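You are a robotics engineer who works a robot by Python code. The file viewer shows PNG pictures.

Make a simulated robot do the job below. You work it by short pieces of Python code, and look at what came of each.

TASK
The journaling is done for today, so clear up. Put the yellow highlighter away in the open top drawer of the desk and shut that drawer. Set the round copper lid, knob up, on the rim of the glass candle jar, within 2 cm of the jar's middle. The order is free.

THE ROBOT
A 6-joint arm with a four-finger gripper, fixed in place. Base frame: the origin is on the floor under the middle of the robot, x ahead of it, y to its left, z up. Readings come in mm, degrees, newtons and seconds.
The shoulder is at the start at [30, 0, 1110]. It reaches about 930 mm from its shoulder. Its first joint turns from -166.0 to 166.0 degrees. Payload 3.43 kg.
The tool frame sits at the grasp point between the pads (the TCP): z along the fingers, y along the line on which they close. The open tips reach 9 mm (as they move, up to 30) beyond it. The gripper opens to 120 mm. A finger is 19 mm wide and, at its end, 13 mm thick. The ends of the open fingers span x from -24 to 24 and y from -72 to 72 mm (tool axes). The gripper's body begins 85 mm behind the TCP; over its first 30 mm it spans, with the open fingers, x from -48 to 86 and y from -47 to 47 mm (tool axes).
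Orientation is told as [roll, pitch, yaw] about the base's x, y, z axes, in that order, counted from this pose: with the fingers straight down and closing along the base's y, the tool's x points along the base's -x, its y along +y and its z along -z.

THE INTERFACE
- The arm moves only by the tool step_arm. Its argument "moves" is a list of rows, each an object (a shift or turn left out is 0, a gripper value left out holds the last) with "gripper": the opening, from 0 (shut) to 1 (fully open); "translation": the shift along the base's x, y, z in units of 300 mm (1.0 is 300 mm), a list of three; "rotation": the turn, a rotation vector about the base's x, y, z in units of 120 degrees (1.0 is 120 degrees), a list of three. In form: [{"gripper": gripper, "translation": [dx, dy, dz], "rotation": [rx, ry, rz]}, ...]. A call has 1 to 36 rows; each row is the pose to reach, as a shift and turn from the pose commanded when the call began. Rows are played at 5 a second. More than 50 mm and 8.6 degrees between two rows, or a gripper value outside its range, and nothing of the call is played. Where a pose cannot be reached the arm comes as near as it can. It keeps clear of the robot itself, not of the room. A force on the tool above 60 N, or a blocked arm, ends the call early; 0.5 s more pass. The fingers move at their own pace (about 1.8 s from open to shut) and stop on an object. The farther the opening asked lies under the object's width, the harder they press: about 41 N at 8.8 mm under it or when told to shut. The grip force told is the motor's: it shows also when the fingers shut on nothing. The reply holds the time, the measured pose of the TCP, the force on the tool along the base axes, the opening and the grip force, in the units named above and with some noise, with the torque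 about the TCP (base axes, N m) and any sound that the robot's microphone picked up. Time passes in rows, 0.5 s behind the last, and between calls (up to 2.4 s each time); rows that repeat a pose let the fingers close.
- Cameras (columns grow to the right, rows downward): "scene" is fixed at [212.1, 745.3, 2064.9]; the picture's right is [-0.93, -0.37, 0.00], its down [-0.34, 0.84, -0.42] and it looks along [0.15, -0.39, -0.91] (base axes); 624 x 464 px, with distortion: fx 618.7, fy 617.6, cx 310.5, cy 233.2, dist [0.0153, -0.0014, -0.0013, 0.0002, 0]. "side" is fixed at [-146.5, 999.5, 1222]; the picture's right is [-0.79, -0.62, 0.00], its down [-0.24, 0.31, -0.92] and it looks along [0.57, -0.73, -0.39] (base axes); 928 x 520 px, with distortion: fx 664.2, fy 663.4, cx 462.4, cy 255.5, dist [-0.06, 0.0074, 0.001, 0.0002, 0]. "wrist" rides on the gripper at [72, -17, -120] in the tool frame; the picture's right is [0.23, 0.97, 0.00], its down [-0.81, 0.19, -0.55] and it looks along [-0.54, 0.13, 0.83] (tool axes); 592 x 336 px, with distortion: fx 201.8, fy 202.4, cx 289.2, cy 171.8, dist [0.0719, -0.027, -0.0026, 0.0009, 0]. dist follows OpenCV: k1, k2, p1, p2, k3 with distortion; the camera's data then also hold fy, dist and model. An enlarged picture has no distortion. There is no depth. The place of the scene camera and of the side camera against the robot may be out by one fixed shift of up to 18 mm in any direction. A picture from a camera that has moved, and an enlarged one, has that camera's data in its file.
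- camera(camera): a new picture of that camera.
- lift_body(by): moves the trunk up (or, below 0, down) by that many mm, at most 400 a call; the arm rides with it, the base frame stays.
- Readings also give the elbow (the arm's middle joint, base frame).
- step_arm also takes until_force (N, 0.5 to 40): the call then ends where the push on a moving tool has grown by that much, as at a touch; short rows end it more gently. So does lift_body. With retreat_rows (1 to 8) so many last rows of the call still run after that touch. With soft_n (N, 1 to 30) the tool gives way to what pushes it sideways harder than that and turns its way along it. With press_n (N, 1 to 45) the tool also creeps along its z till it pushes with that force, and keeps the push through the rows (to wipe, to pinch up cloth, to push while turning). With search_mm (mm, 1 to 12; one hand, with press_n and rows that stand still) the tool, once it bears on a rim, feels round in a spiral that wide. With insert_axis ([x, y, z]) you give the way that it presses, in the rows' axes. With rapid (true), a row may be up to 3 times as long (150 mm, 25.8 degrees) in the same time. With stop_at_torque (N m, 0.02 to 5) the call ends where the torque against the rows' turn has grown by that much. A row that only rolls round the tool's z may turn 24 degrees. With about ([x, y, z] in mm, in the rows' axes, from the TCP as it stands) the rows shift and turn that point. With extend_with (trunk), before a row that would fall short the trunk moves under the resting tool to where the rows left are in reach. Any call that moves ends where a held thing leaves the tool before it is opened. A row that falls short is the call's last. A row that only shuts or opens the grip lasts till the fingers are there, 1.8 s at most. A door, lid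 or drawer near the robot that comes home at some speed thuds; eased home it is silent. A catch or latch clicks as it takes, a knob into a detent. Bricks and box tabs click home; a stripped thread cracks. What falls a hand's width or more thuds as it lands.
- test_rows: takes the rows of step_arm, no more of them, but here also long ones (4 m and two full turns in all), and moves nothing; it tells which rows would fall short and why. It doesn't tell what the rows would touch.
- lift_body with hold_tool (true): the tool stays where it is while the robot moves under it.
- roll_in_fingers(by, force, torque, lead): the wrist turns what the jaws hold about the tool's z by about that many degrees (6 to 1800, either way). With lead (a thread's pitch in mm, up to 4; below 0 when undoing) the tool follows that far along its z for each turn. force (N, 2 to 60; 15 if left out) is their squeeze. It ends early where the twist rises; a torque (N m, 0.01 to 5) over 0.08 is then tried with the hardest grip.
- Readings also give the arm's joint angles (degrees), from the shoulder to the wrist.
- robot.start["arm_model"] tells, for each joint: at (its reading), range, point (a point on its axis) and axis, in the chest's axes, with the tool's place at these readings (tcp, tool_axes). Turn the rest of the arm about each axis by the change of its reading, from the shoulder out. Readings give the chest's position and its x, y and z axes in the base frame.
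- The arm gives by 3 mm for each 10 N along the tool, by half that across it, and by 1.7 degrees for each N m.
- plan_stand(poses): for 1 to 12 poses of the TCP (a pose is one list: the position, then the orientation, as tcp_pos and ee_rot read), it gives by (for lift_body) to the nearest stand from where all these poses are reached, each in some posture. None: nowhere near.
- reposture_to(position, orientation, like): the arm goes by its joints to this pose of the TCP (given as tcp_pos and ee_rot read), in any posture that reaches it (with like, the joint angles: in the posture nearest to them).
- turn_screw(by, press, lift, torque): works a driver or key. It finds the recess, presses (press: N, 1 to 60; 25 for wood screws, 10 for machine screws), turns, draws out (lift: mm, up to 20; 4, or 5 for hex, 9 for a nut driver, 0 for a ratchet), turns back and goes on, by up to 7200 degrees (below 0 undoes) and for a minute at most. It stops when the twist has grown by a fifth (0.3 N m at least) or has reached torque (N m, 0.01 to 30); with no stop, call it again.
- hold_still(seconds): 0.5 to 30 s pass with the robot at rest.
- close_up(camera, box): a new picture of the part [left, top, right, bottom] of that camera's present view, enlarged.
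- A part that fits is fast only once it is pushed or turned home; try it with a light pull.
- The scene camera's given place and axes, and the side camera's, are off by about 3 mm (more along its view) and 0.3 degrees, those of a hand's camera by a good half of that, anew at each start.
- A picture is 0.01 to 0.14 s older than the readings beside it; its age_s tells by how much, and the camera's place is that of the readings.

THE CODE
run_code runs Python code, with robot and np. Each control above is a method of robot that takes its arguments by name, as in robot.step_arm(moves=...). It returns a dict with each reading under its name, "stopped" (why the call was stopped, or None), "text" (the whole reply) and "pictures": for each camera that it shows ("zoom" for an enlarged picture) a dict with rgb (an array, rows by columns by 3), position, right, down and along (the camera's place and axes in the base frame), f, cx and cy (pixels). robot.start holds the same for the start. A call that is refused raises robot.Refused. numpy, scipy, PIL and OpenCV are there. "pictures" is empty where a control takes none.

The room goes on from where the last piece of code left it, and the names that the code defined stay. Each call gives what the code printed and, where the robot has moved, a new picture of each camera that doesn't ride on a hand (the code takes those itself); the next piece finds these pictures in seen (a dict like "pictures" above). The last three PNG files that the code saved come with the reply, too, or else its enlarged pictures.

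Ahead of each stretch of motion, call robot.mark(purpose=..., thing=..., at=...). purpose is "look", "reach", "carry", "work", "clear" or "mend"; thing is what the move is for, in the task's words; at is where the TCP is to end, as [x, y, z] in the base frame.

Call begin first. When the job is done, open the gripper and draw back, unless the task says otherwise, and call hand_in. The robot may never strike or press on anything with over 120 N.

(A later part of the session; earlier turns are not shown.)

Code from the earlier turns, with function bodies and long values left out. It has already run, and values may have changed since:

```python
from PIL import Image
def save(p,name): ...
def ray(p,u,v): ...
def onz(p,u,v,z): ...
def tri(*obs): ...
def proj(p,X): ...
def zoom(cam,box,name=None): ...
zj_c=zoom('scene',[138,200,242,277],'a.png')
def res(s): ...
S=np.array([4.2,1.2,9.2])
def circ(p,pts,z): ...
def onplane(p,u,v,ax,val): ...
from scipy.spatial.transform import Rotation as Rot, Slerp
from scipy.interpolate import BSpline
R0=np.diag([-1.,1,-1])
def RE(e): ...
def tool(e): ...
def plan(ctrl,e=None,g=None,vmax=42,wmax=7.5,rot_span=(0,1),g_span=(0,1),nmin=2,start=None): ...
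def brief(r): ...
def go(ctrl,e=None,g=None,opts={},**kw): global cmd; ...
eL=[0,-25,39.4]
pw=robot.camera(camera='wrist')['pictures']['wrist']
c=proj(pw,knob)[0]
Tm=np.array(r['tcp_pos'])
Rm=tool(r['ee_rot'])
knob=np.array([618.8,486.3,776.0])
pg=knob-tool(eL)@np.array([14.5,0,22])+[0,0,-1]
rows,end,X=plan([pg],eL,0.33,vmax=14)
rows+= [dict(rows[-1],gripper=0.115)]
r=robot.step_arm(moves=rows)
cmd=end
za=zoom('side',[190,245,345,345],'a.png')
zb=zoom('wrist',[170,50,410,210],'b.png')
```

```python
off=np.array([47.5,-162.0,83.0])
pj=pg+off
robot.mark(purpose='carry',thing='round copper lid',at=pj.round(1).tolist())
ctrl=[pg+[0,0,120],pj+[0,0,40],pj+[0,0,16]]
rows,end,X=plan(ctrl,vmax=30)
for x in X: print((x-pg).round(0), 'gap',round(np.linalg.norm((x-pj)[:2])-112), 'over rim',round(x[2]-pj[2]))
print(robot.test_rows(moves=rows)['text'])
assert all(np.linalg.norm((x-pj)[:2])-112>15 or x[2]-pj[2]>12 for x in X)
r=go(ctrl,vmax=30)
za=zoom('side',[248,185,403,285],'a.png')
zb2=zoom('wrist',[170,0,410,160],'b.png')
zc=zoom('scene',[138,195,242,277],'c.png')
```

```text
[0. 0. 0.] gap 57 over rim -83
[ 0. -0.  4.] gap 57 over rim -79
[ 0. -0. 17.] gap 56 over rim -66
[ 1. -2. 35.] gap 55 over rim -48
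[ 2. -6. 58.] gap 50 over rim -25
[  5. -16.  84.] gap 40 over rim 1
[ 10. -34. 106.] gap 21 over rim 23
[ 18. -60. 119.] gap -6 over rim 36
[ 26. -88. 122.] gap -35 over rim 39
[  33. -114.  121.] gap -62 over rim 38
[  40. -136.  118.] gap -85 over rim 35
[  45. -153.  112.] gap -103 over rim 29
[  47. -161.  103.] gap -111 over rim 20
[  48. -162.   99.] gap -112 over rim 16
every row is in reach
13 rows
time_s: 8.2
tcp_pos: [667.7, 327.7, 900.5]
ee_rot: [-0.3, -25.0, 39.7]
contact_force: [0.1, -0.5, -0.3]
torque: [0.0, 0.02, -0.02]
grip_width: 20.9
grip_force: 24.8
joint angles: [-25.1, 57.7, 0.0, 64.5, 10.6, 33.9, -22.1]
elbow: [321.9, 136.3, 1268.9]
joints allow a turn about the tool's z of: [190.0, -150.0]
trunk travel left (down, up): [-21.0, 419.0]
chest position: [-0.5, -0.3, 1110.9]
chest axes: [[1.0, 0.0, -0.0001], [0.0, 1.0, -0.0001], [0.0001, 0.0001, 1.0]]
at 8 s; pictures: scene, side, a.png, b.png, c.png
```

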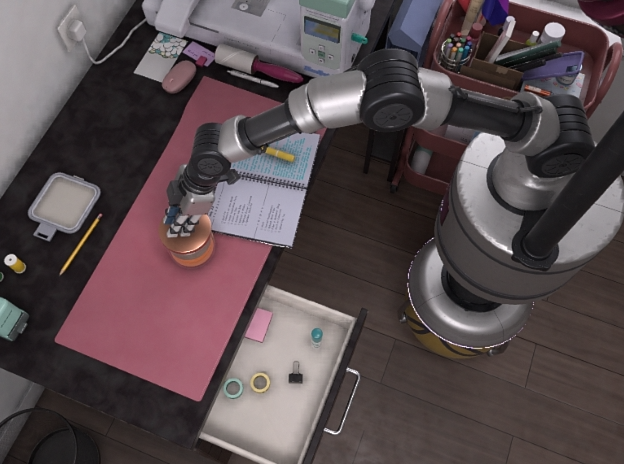

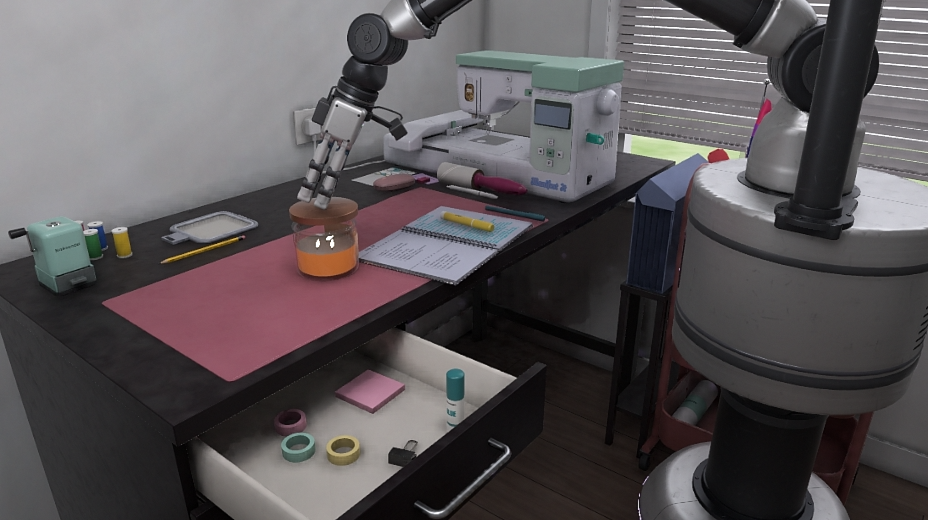

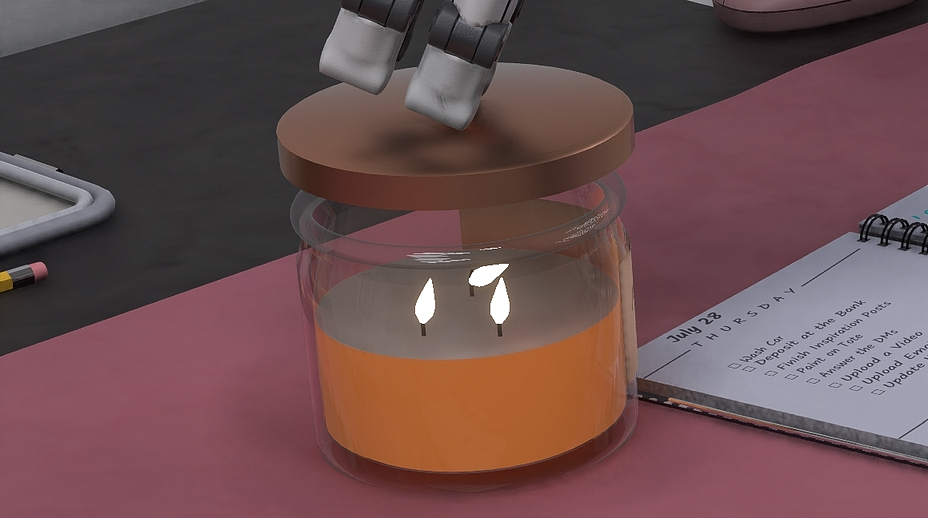

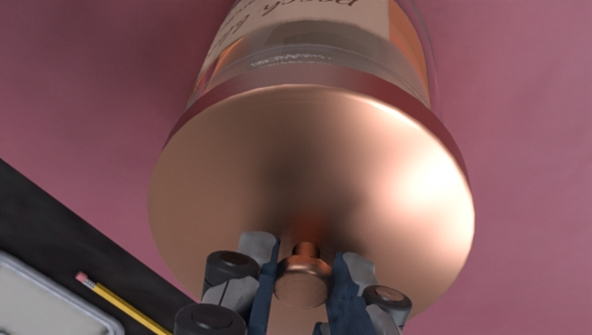

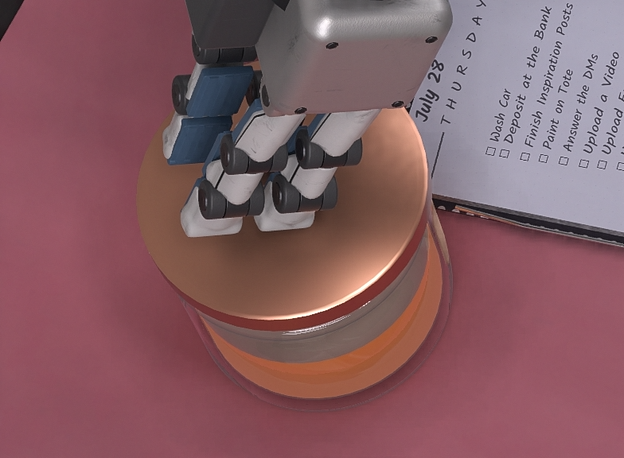

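```python
print('lid scene',circ(zc,[(137,200),(428,180),(275,319),(175,280),(380,275),(410,115),(150,145)],768.5+99))
print('rim scene',circ(zj_c,[(144,210),(300,70),(439,190),(285,334),(180,295),(185,118),(400,105)],841))
print(proj(za,[671.9,324.3,841.4]),proj(za,[671.9,324.3,867.5]),'seen rim',((290+627)/2),'lid',(276+634)/2)
```

```text
lid scene (array([670.3, 320.3,  55.4]), np.float64(0.6))
rim scene (array([670.9, 321.4,  53.5]), np.float64(0.4))
[[465.18758781 203.90452724]] [[458.62434453 127.27839736]] seen rim 458.5 lid 455.0
at 8 s; pictures: none, as the robot has not moved
```

```python
robot.mark(purpose='carry',thing='round copper lid',at=(pj+[0.6,1.0,0]).round(1).tolist())
ds=[4,8,11,13]+list(np.arange(14.5,27,1.5))
rows=[{'translation':[0.6/300,1.0/300,-d/300]} for d in ds]
r=robot.step_arm(moves=rows,until_force=3);print(r['text'])
cmd['p']=np.array(r['tcp_pos'],float)
za=zoom('side',[248,185,403,285],'a.png')
zb2=zoom('wrist',[170,0,410,160],'b.png')
```

```text
time_s: 10.2
tcp_pos: [669.5, 327.7, 885.5]
ee_rot: [-0.3, -25.0, 39.7]
contact_force: [0.0, -0.2, -0.6]
torque: [0.01, -0.01, 0.0]
grip_width: 20.9
grip_force: 24.8
joint angles: [-25.1, 59.3, 0.0, 64.1, 10.9, 32.8, -22.4]
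elbow: [323.1, 138.4, 1259.0]
joints allow a turn about the tool's z of: [190.0, -150.0]
trunk travel left (down, up): [-21.0, 419.0]
chest position: [-0.5, -0.3, 1110.9]
chest axes: [[1.0, 0.0, -0.0001], [0.0, 1.0, -0.0001], [0.0001, 0.0001, 1.0]]
stopped in row 8: the force on the tool changed by as much as was asked; the commanded pose now lies on the row's line, as far along as the tool got
at 10 s; pictures: scene, side, a.png, b.png
```

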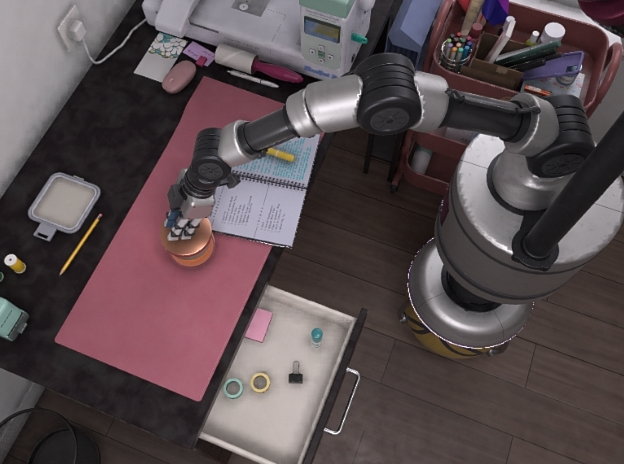

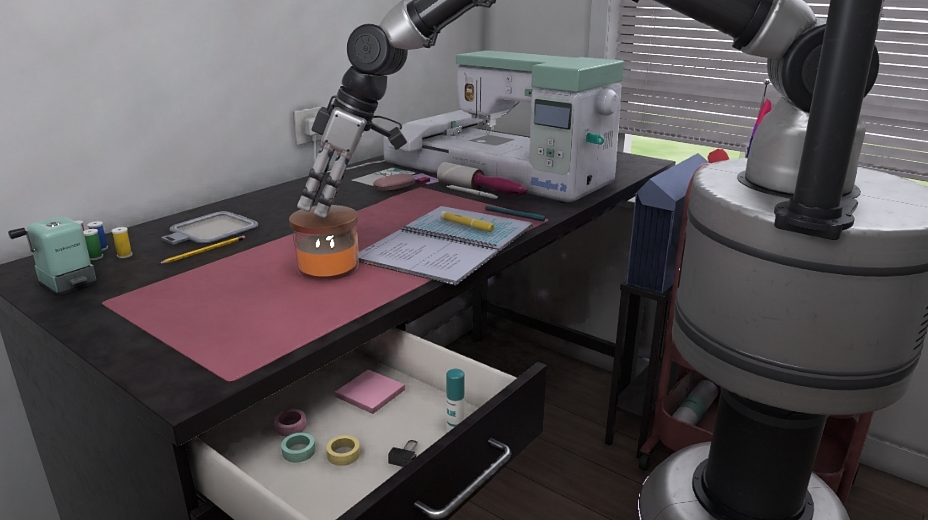

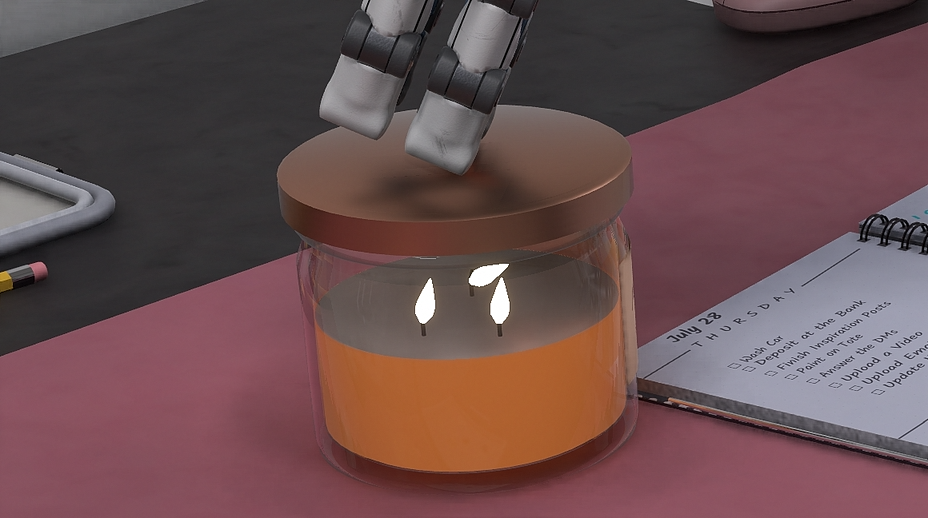

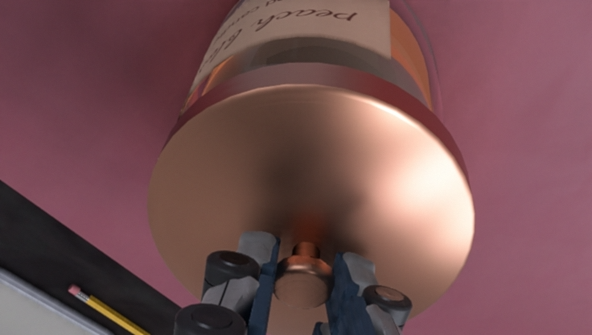

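```python
S=np.array([5.3,-0.3,9.2])
hl=np.array([598.7,24.9,767.0]);eH=[0,0,1.0]
ph=hl+[0,0,24]
p0=cmd['p'].copy()
robot.mark(purpose='clear',thing='round copper lid',at=p0.round(1).tolist())
r=robot.step_arm(moves=[{'gripper':0.33}]);cmd['g']=0.33;brief(r)
assert r['grip_width']>32
robot.mark(purpose='reach',thing='yellow highlighter',at=ph.round(1).tolist())
ctrl=[p0+[0,0,45],p0+[-20,-80,65],ph+[0,10,130],ph+[0,0,35]]
rows,end,X=plan(ctrl,eH,0.42,rot_span=(0.1,0.9));print(X.round(0));print(robot.test_rows(moves=rows)['text'])
r=go(ctrl,eH,0.42,rot_span=(0.1,0.9))
za=zoom('side',[390,160,545,260],'a.png')
zb=zoom('wrist',[170,60,410,220],'b.png')
zc=zoom('side',[248,185,403,285],'c.png')
print(proj(zb,[hl+[61,1,0],hl,hl+[-61,-1,0]]))
Tm=np.array(r['tcp_pos']);Rm=tool(r['ee_rot'])
for x in(24,-24):
    for y in(-25,25):
        X=Tm+Rm@[x,y,29.5];print(x,y,X.round(1),proj(za,X+S).round(),proj(zb,X).round())
```

```text
{'stopped': None, 'time_s': 11.0, 'tcp_pos': [669.5, 327.8, 885.4], 'ee_rot': [-0.2, -24.9, 39.6], 'contact_force': [-1.8, 0.3, -0.1], 'torque': [0.01, 0.02, -0.01], 'grip_width': 39.6, 'grip_force': 0.1, 'joint angles': [-25.1, 59.3, 0.0, 64.0, 10.9, 32.9, -22.4]}
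[[670. 328. 886.]
 [669. 328. 891.]
 [669. 325. 905.]
 [666. 315. 925.]
 [661. 292. 939.]
 [653. 259. 944.]
 [644. 223. 944.]
 [634. 185. 941.]
 [625. 146. 936.]
 [616. 108. 928.]
 [609.  75. 913.]
 [603.  50. 891.]
 [600.  35. 867.]
 [599.  28. 845.]
 [599.  26. 831.]
 [599.  25. 826.]]
every row is in reach
15 rows
time_s: 14.5
tcp_pos: [596.8, 25.2, 826.2]
ee_rot: [-0.2, -0.2, 1.0]
contact_force: [0.3, -0.4, 0.8]
torque: [-0.03, 0.02, -0.01]
grip_width: 48.5
grip_force: 0.0
joint angles: [-2.7, 55.3, 0.0, 80.1, -0.3, 44.5, 1.9]
elbow: [343.3, 13.2, 1280.1]
joints allow a turn about the tool's z of: [170.0, -170.0]
trunk travel left (down, up): [-21.0, 419.0]
chest position: [-0.7, -0.4, 1110.9]
chest axes: [[1.0, 0.0, 0.0001], [0.0, 1.0, 0.0], [-0.0001, 0.0, 1.0]]
[[266.33027048 255.3608197 ]
 [293.15060327 147.93072483]
 [331.1920937   -4.44624078]]
24 -25 [ 5.733e+02 -3.000e-01  7.967e+02] [[558. 240.]] [[240.  98.]]
24 25 [572.5  49.7 796.5] [[479. 275.]] [[377. 130.]]
-24 -25 [6.213e+02 5.000e-01 7.969e+02] [[456. 215.]] [[221. 214.]]
-24 25 [620.5  50.5 796.7] [[377. 249.]] [[339. 237.]]
at 15 s; pictures: scene, side, a.png, b.png, c.png
```

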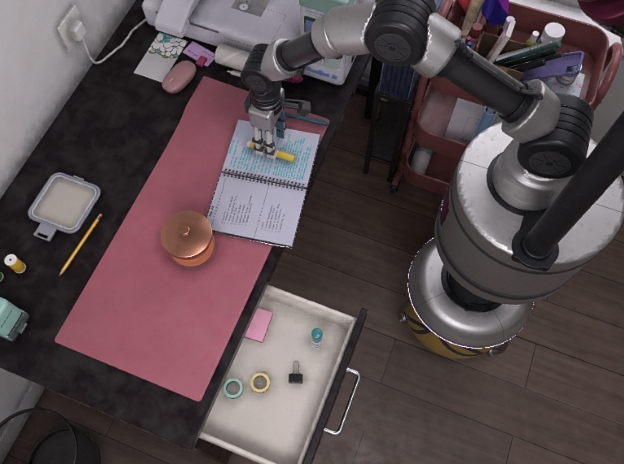

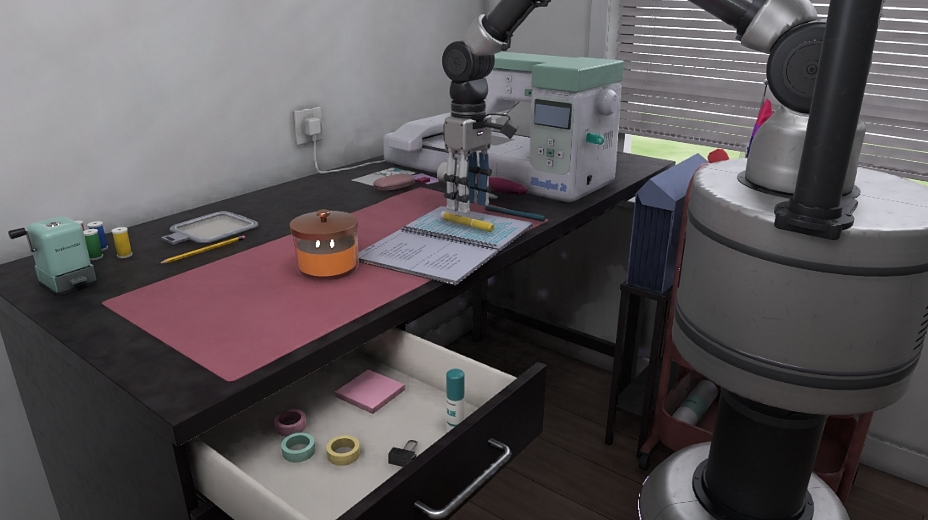

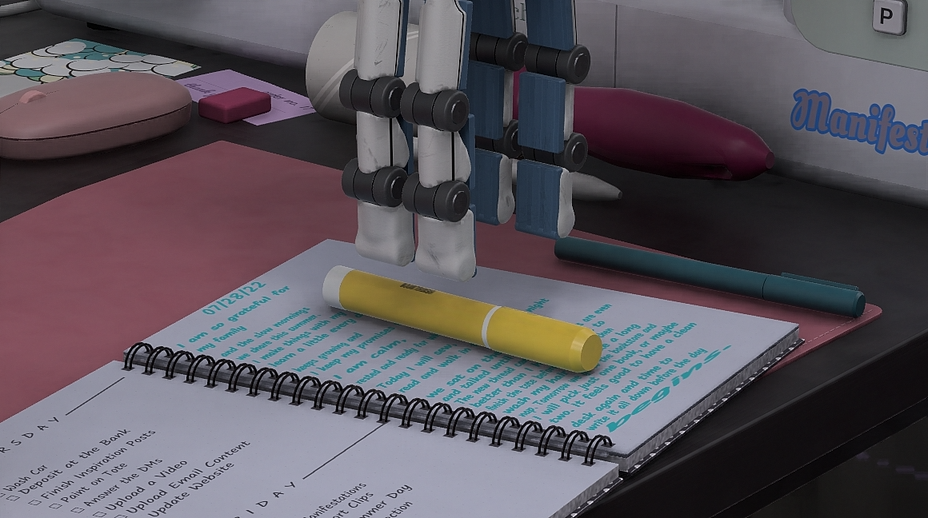

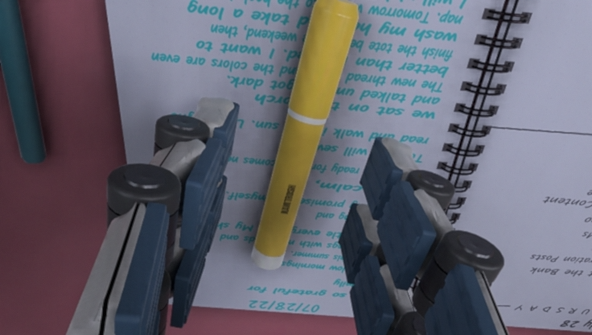

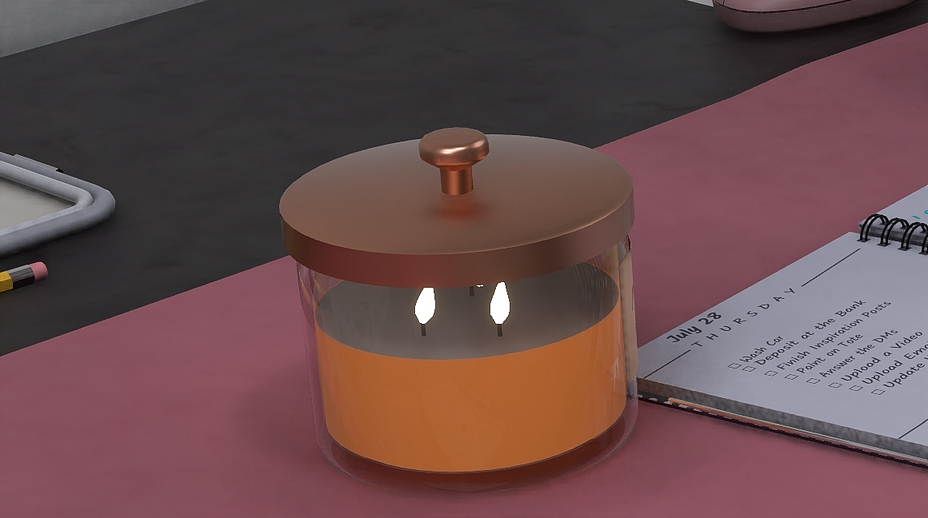

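```python
cmd['p']=np.array([597.5,24.9,826.0])
ph=np.array([599.5,26.0,791.0])
robot.mark(purpose='reach',thing='yellow highlighter',at=ph.tolist())
rows,end,X=plan([ph],eH,0.30,vmax=14)
rows+= [dict(rows[-1],gripper=0.105)]
r=robot.step_arm(moves=rows);cmd=end;cmd['g']=0.105;print(r['text'])
za=zoom('side',[390,160,545,260],'a.png')
zb=zoom('wrist',[170,20,410,220],'b.png')
zd=zoom('scene',[180,270,400,464],'c.png')
for roll in(5,7,9):
    eD=[roll,0,1.0]
    pd=np.array([352,585,626.0])-tool(eD)@np.array([0,0,24])
    ctrl=[ph+[0,0,110],[440,230,900],pd+[10,-30,220],pd+[0,0,30]]
    rows,end,X=plan(ctrl[:-1]+[pd],eD,None,vmax=48);print(roll,len(rows),robot.test_rows(moves=rows)['text'])
print(X.round())
print(proj(zd,np.array([[291,585,626],[413,585,626]])+S))
```

```text
time_s: 16.8
tcp_pos: [600.2, 27.1, 790.4]
ee_rot: [-0.2, -0.2, 0.9]
contact_force: [0.9, -0.4, -0.6]
torque: [0.01, -0.01, 0.02]
grip_width: 16.8
grip_force: 14.7
joint angles: [-2.8, 59.8, 0.0, 78.1, -0.3, 42.0, 2.0]
elbow: [354.1, 17.1, 1255.8]
joints allow a turn about the tool's z of: [170.0, -170.0]
trunk travel left (down, up): [-21.0, 419.0]
chest position: [-0.6, -0.4, 1110.9]
chest axes: [[1.0, 0.0, 0.0], [0.0, 1.0, 0.0], [0.0, 0.0, 1.0]]
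5 26 every row is in reach
7 26 every row is in reach
9 26 every row is in reach
[[600.  26. 791.]
 [599.  26. 795.]
 [599.  26. 805.]
 [598.  28. 821.]
 [594.  33. 842.]
 [585.  45. 865.]
 [570.  64. 884.]
 [549.  90. 896.]
 [525. 121. 900.]
 [501. 154. 900.]
 [477. 191. 899.]
 [456. 232. 897.]
 [438. 274. 894.]
 [422. 319. 891.]
 [408. 364. 887.]
 [397. 409. 882.]
 [386. 451. 870.]
 [377. 488. 848.]
 [370. 517. 820.]
 [364. 539. 788.]
 [360. 554. 757.]
 [357. 565. 727.]
 [355. 572. 701.]
 [354. 576. 680.]
 [353. 579. 663.]
 [352. 581. 653.]
 [352. 581. 650.]]
[[340.25133352 375.39833682]
 [221.64024805 326.17227436]]
at 17 s; pictures: scene, side, a.png, b.png, c.png
```

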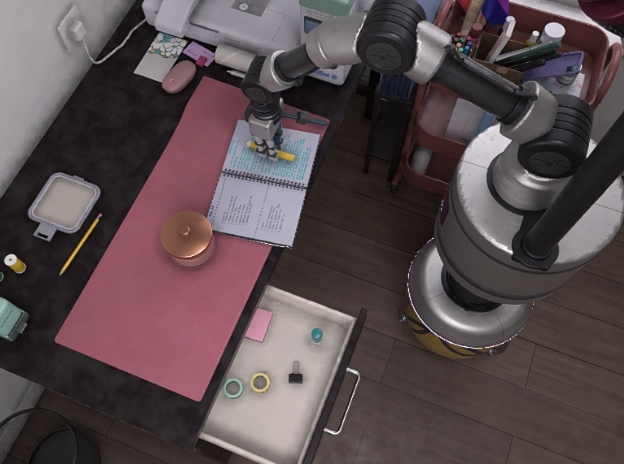

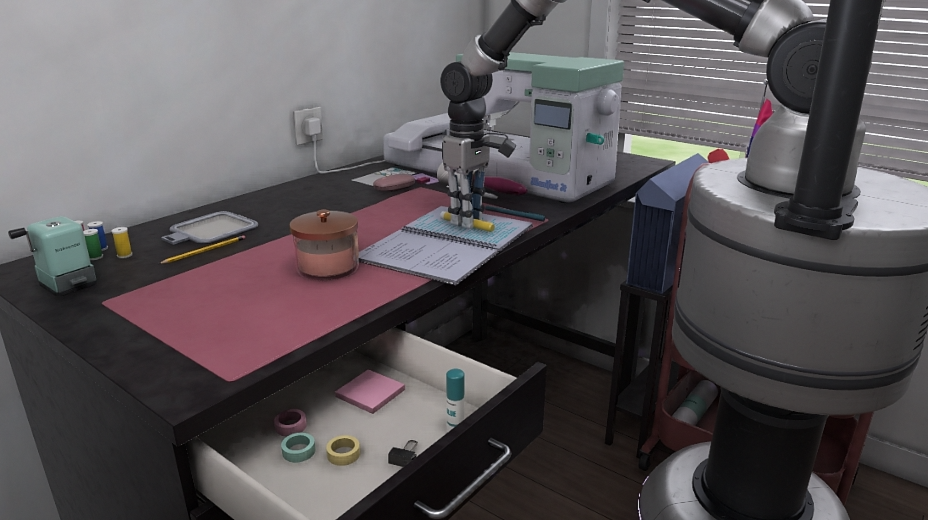

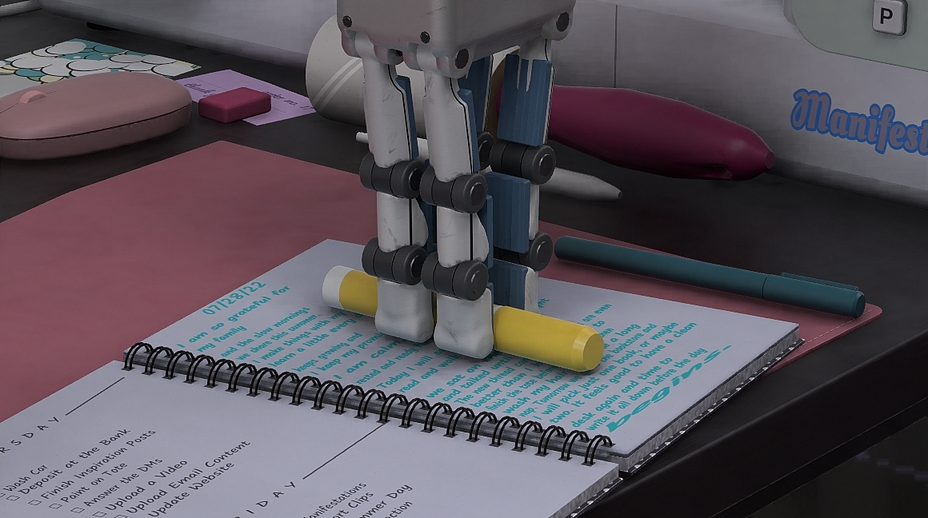

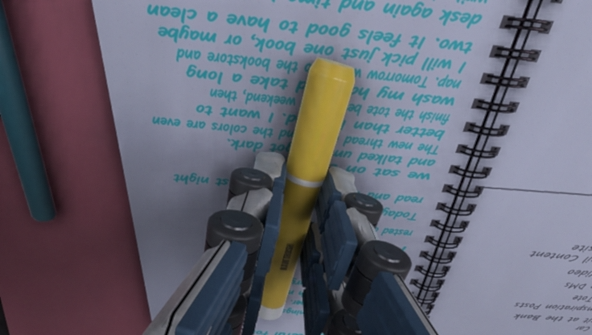

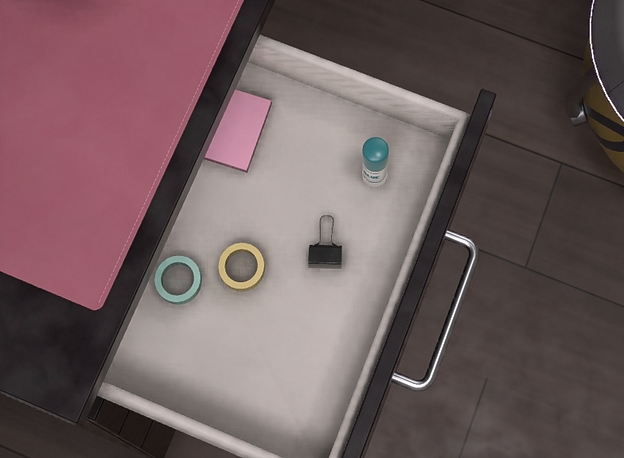

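```python
eD=[6.5,0,1.0]
pd=np.array([354,586,623.0])-tool(eD)@np.array([0,0,23.5])
robot.mark(purpose='carry',thing='yellow highlighter',at=pd.round(1).tolist())
ctrl=[ph+[0,0,80],[440,230,870],pd+[10,-30,195],pd+[0,0,14]]
rows,end,X=plan(ctrl[:-1]+[pd-[0,0,5]],eD,None,vmax=48);t=robot.test_rows(moves=rows)['text'];print(t)
assert t.startswith('every')
r=go(ctrl,eD,None,vmax=48,rot_span=(0.1,0.8))
za=zoom('side',[170,330,510,520],'a.png')
zb=zoom('wrist',[150,10,430,220],'b.png')
```

```text
every row is in reach
24 rows
time_s: 22.1
tcp_pos: [354.5, 584.6, 660.9]
ee_rot: [6.4, 0.2, 0.8]
contact_force: [0.3, 0.1, -0.6]
torque: [-0.01, 0.0, 0.0]
grip_width: 16.8
grip_force: 14.6
joint angles: [-59.7, 93.2, 0.0, 29.7, 4.4, 51.8, 56.3]
elbow: [207.2, 303.3, 1051.8]
joints allow a turn about the tool's z of: [110.0, -220.0]
trunk travel left (down, up): [-21.0, 419.0]
chest position: [-0.6, -0.4, 1110.9]
chest axes: [[1.0, 0.0, 0.0], [0.0, 1.0, 0.0], [0.0, 0.0, 1.0]]
at 22 s; pictures: scene, side, a.png, b.png
```

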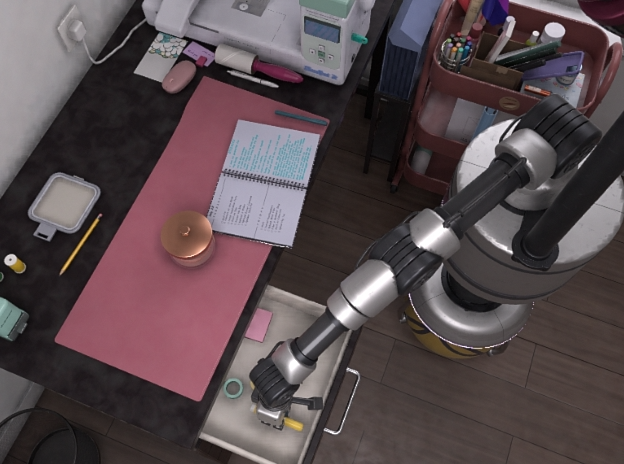

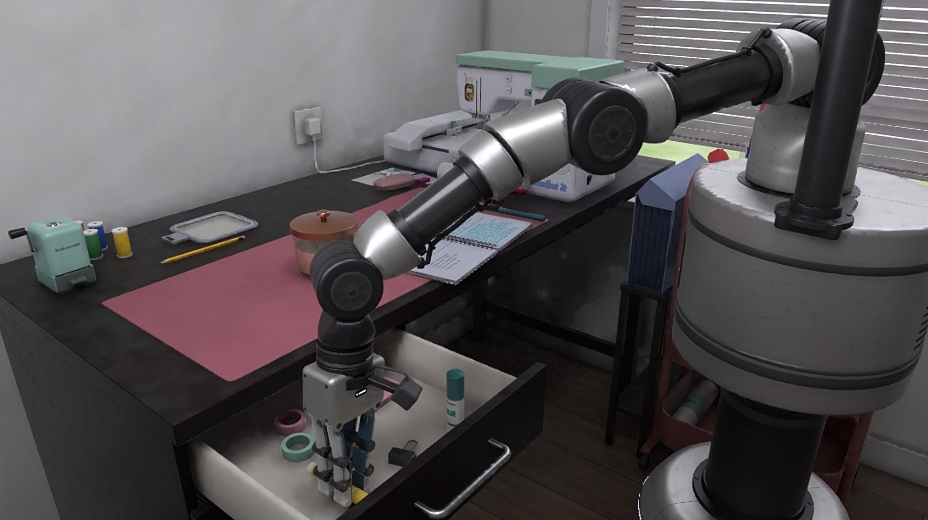

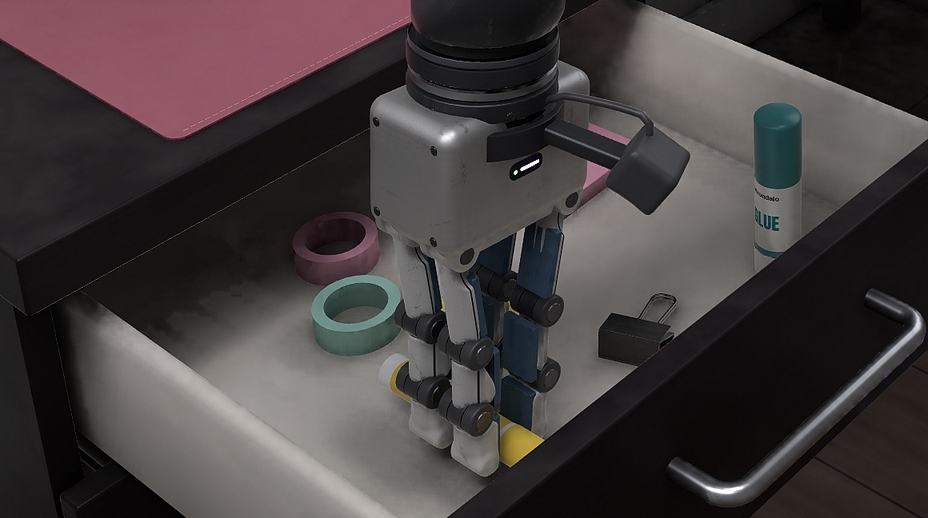

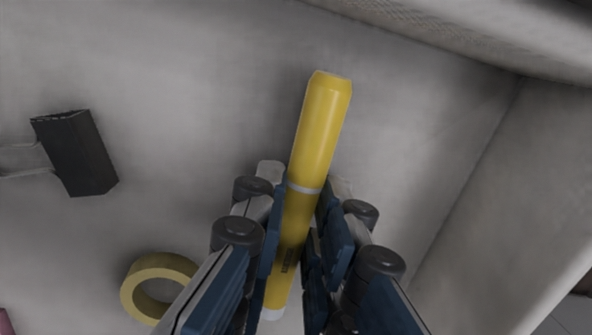

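```python
robot.mark(purpose='carry',thing='yellow highlighter',at=pd.round(1).tolist())
ds=[4,8,10.5]+list(np.arange(12.5,23,2))
rows=[{'translation':[0,0,-d/300]} for d in ds]
print(robot.test_rows(moves=rows)['text'])
r=robot.step_arm(moves=rows,until_force=3);print(r['text'])
cmd['p']=np.array(r['tcp_pos'],float)
za=zoom('side',[260,430,420,520],'a.png')
zb=zoom('wrist',[150,10,430,220],'b.png')
zc=zoom('side',[110,390,340,520],'c.png')
```

```text
every row is in reach
time_s: 23.9
tcp_pos: [354.3, 583.8, 648.4]
ee_rot: [6.4, 0.2, 0.8]
contact_force: [-1.2, 0.1, 0.4]
torque: [0.0, -0.03, 0.0]
grip_width: 16.8
grip_force: 14.2
joint angles: [-59.6, 96.0, 0.0, 26.0, 4.4, 52.8, 56.4]
elbow: [208.2, 300.4, 1035.9]
joints allow a turn about the tool's z of: [110.0, -220.0]
trunk travel left (down, up): [-21.0, 419.0]
chest position: [-0.6, -0.4, 1110.9]
chest axes: [[1.0, 0.0, 0.0], [0.0, 1.0, 0.0], [0.0, 0.0, 1.0]]
stopped in row 6: the force on the tool changed by as much as was asked; the commanded pose now lies on the row's line, as far along as the tool got
at 24 s; pictures: scene, side, a.png, b.png, c.png
```

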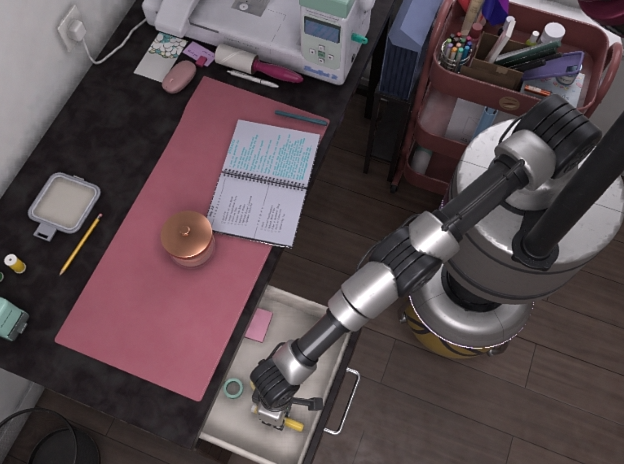

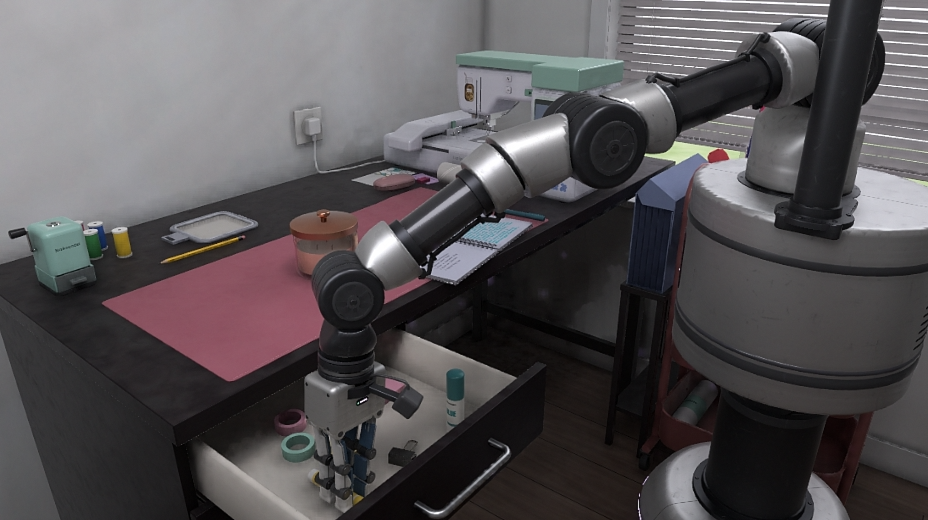

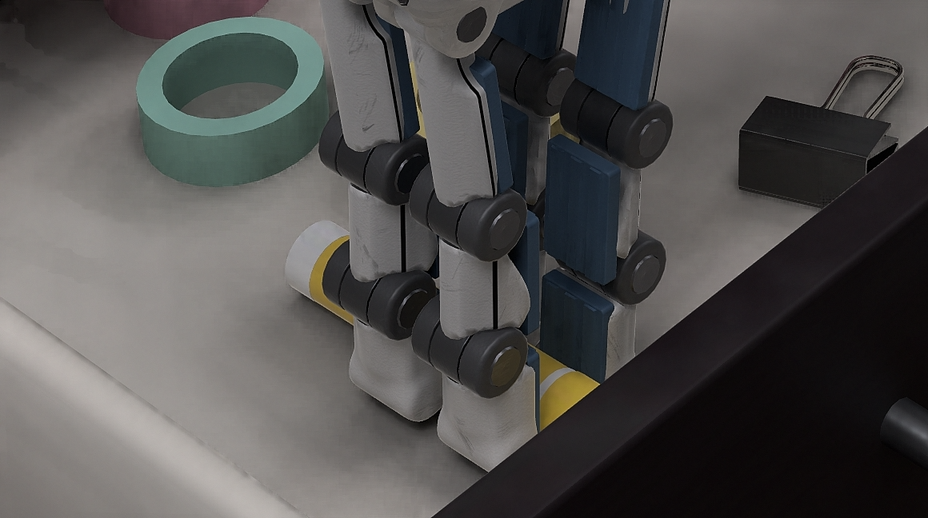

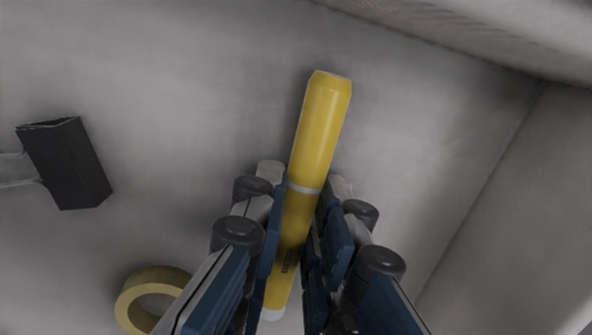

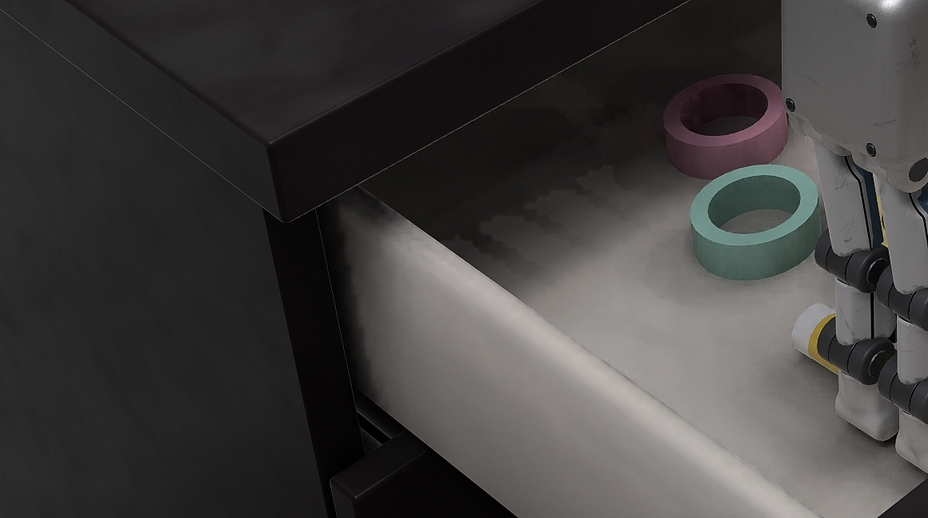

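```python
p0=cmd['p'].copy()
robot.mark(purpose='clear',thing='yellow highlighter',at=(p0+[0,0,1.5]).round(1).tolist())
r=robot.step_arm(moves=[{'gripper':0.17,'translation':[0,0,0.5/300]},{'gripper':0.27,'translation':[0,0,1.5/300]}]);brief(r)
cmd['g']=0.27;cmd['p']=p0=p0+[0,0,1.5]
assert r['grip_width']>26
pp=np.array([168,504,678.0]);eP=[0,0,0]
robot.mark(purpose='reach',thing='top drawer',at=pp.tolist())
ctrl=[p0+[0,-8,135],pp+[-12,5,115],pp]
rows,end,X=plan(ctrl,eP,None,vmax=38,rot_span=(0.15,0.85));print(X.round(0));print(robot.test_rows(moves=rows)['text'])
assert all(x[2]-30>709+15 for x in X if 243-24-12<x[0]<275+24+12)
r=go(ctrl,eP,None,vmax=38,rot_span=(0.15,0.85))
za=zoom('side',[380,350,560,450],'a.png')
pw=robot.camera(camera='wrist')['pictures']['wrist'];Image.fromarray(pw['rgb']).resize((1184,672),Image.LANCZOS).save('b.png')
zc=zoom('scene',[270,295,374,372],'c.png')
```

```text
{'stopped': None, 'time_s': 24.8, 'tcp_pos': [355.1, 584.4, 650.1], 'ee_rot': [6.4, 0.1, 0.8], 'contact_force': [-0.1, 1.0, 1.2], 'torque': [0.03, -0.03, 0.04], 'grip_width': 32.9, 'grip_force': 0.1, 'joint angles': [-59.7, 95.5, 0.0, 26.6, 4.3, 52.5, 56.4]}
[[354. 584. 650.]
 [354. 584. 655.]
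 [354. 583. 668.]
 [352. 581. 688.]
 [347. 578. 714.]
 [336. 572. 742.]
 [315. 564. 768.]
 [284. 552. 784.]
 [250. 541. 789.]
 [216. 529. 785.]
 [188. 518. 768.]
 [173. 511. 742.]
 [167. 507. 716.]
 [167. 505. 696.]
 [168. 504. 683.]
 [168. 504. 678.]]
every row is in reach
15 rows
time_s: 28.1
tcp_pos: [167.9, 503.6, 678.7]
ee_rot: [0.1, -0.1, 0.0]
contact_force: [-0.1, -0.3, 0.7]
torque: [-0.01, -0.03, 0.01]
grip_width: 32.9
grip_force: 0.2
joint angles: [-74.8, 69.0, 0.0, 84.6, -0.1, 26.3, 74.8]
elbow: [120.6, 329.2, 1200.1]
joints allow a turn about the tool's z of: [90.0, -240.0]
trunk travel left (down, up): [-21.0, 419.0]
chest position: [-0.6, -0.3, 1110.9]
chest axes: [[1.0, 0.0, 0.0], [0.0, 1.0, -0.0001], [0.0, 0.0001, 1.0]]
at 28 s; pictures: scene, side, a.png, b.png, c.png
```

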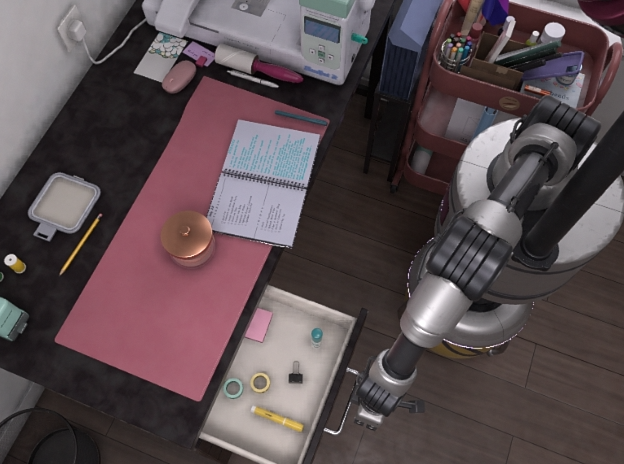

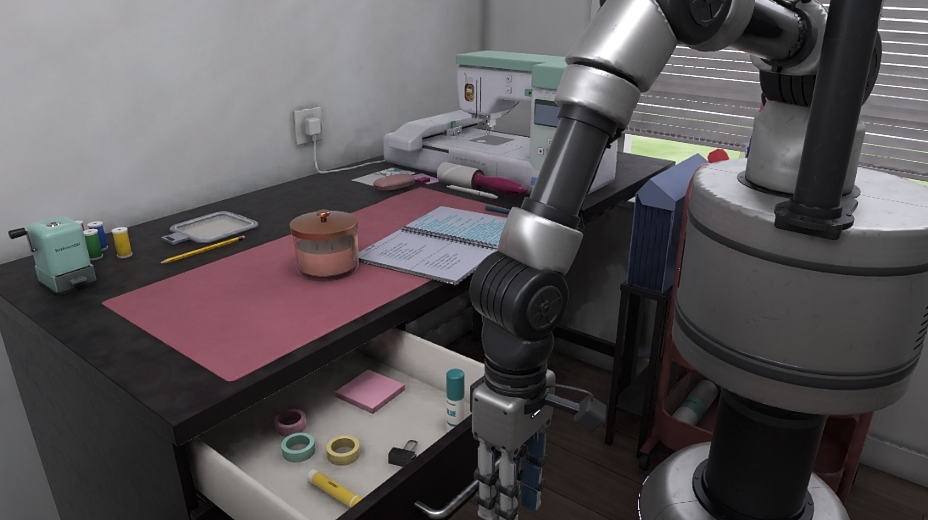

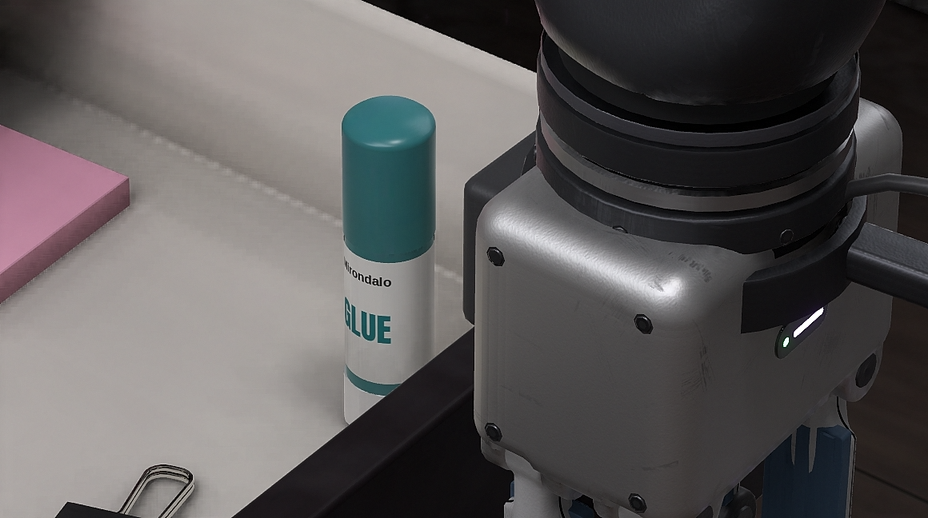

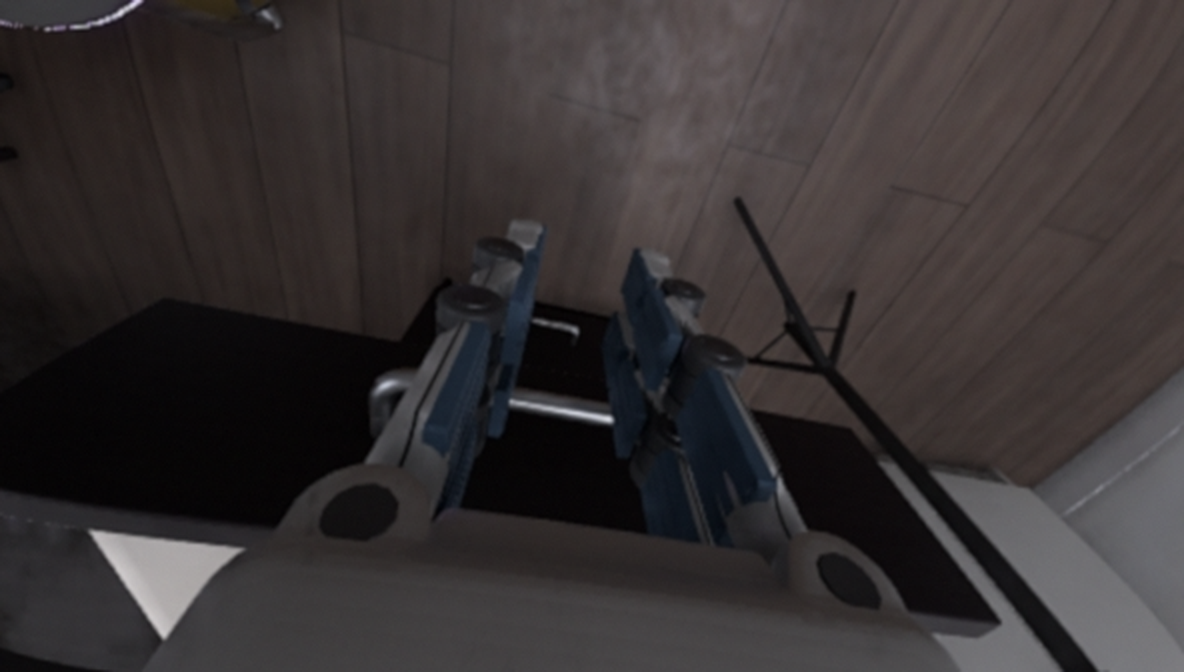

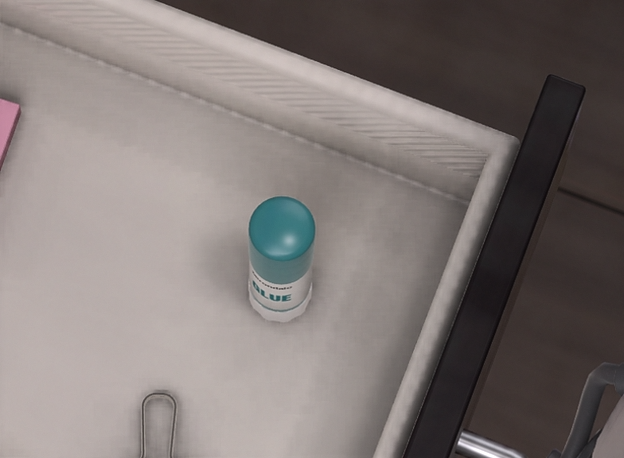

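```python
g,e=tri((za,389,125),(zc,282,229));print('glue cap shoulder',g-S,e)
print('upper bound of dome',onplane(za,389,96,0,g[0])-S)
print('bar in wrist',onz(pw,560/2,406/2,663))
print('front top edge in wrist',onplane(pw,100/2,503/2,0,245),onplane(pw,998/2,624/2,0,245))
ze=zoom('side',[330,290,485,377],'a.png')
for z in(747,720,709,697): print(z,proj(ze,np.array([[478.5,394,z],[478.5,320,z]])+S).round().tolist())
rows,end,X=plan([[440,504,678]]);print(robot.test_rows(moves=rows)['text'])
```

```text
glue cap shoulder [333.  393.3 707.9] [1.6, 1.6]
upper bound of dome [333.         395.86694374 718.03066097]
bar in wrist [218.88041052 506.81051342 663.        ]
front top edge in wrist [245.         364.67363105 715.76083856] [245.         700.62775538 717.87931754]
747 [[297.0, 167.0], [496.0, 62.0]]
720 [[302.0, 262.0], [499.0, 153.0]]
709 [[304.0, 300.0], [500.0, 189.0]]
697 [[306.0, 341.0], [502.0, 229.0]]
every row is in reach
at 28 s; pictures: scene, side, a.png
```

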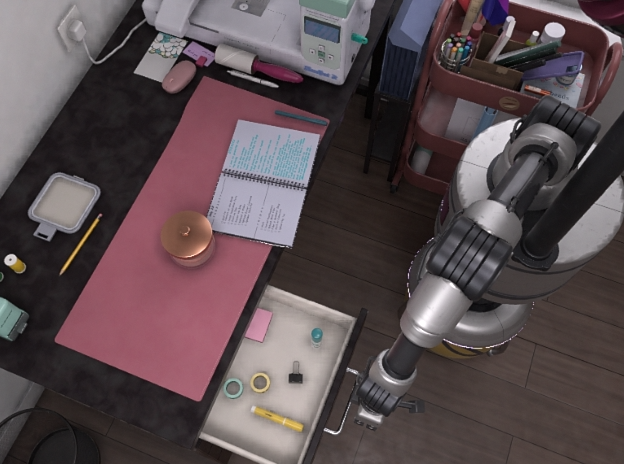

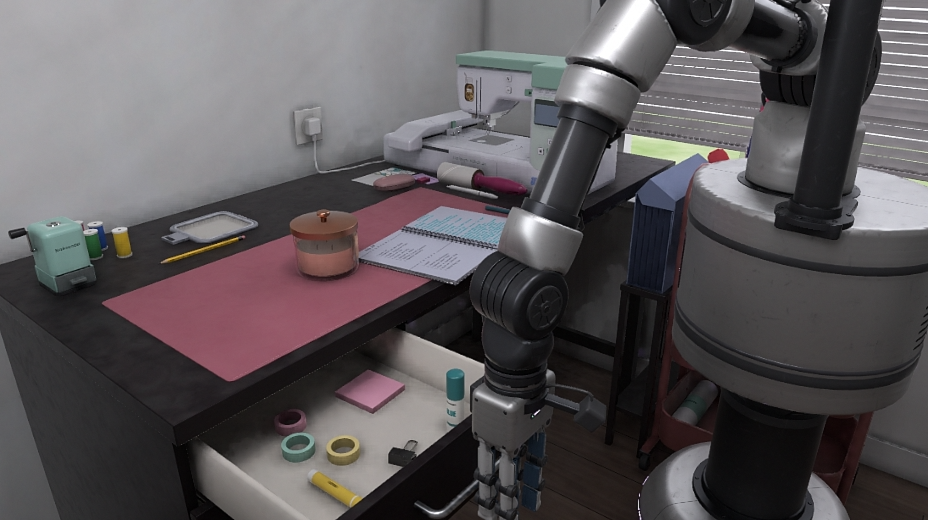

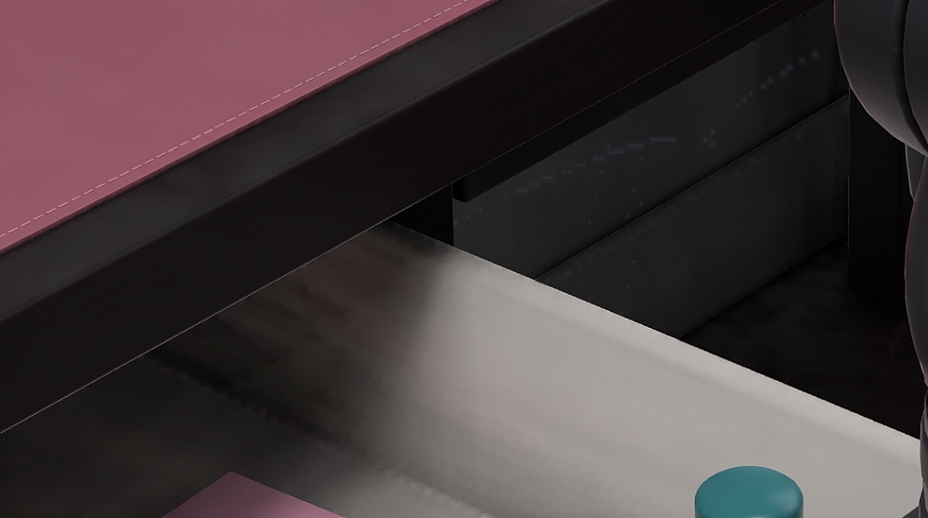

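```python
robot.mark(purpose='work',thing='top drawer',at=[434,504,678])
steps=[4,6,6,6,7,9,11,13]+[14]*10+[12,9,6,4]
xs=np.cumsum(steps);print(xs[-1]+168)
r=robot.step_arm(moves=[{'translation':[x/300,0,0]} for x in xs]);print(r['text'])
cmd['p']=cmd['p']+[xs[-1],0,0]
za=zoom('side',[130,300,520,520],'a.png')
```

```text
401
time_s: 32.9
tcp_pos: [399.6, 504.4, 678.2]
ee_rot: [0.1, 0.1, 0.3]
contact_force: [-5.0, 1.0, 0.7]
torque: [0.01, 0.02, 0.13]
grip_width: 32.9
grip_force: 0.7
joint angles: [-53.7, 83.3, 0.0, 48.1, 0.2, 48.6, 53.3]
elbow: [238.4, 288.0, 1113.6]
joints allow a turn about the tool's z of: [110.0, -220.0]
trunk travel left (down, up): [-21.0, 419.0]
chest position: [-0.8, -0.4, 1110.9]
chest axes: [[1.0, 0.0, 0.0002], [0.0, 1.0, 0.0], [-0.0002, 0.0, 1.0]]
at 33 s; pictures: scene, side, a.png
```

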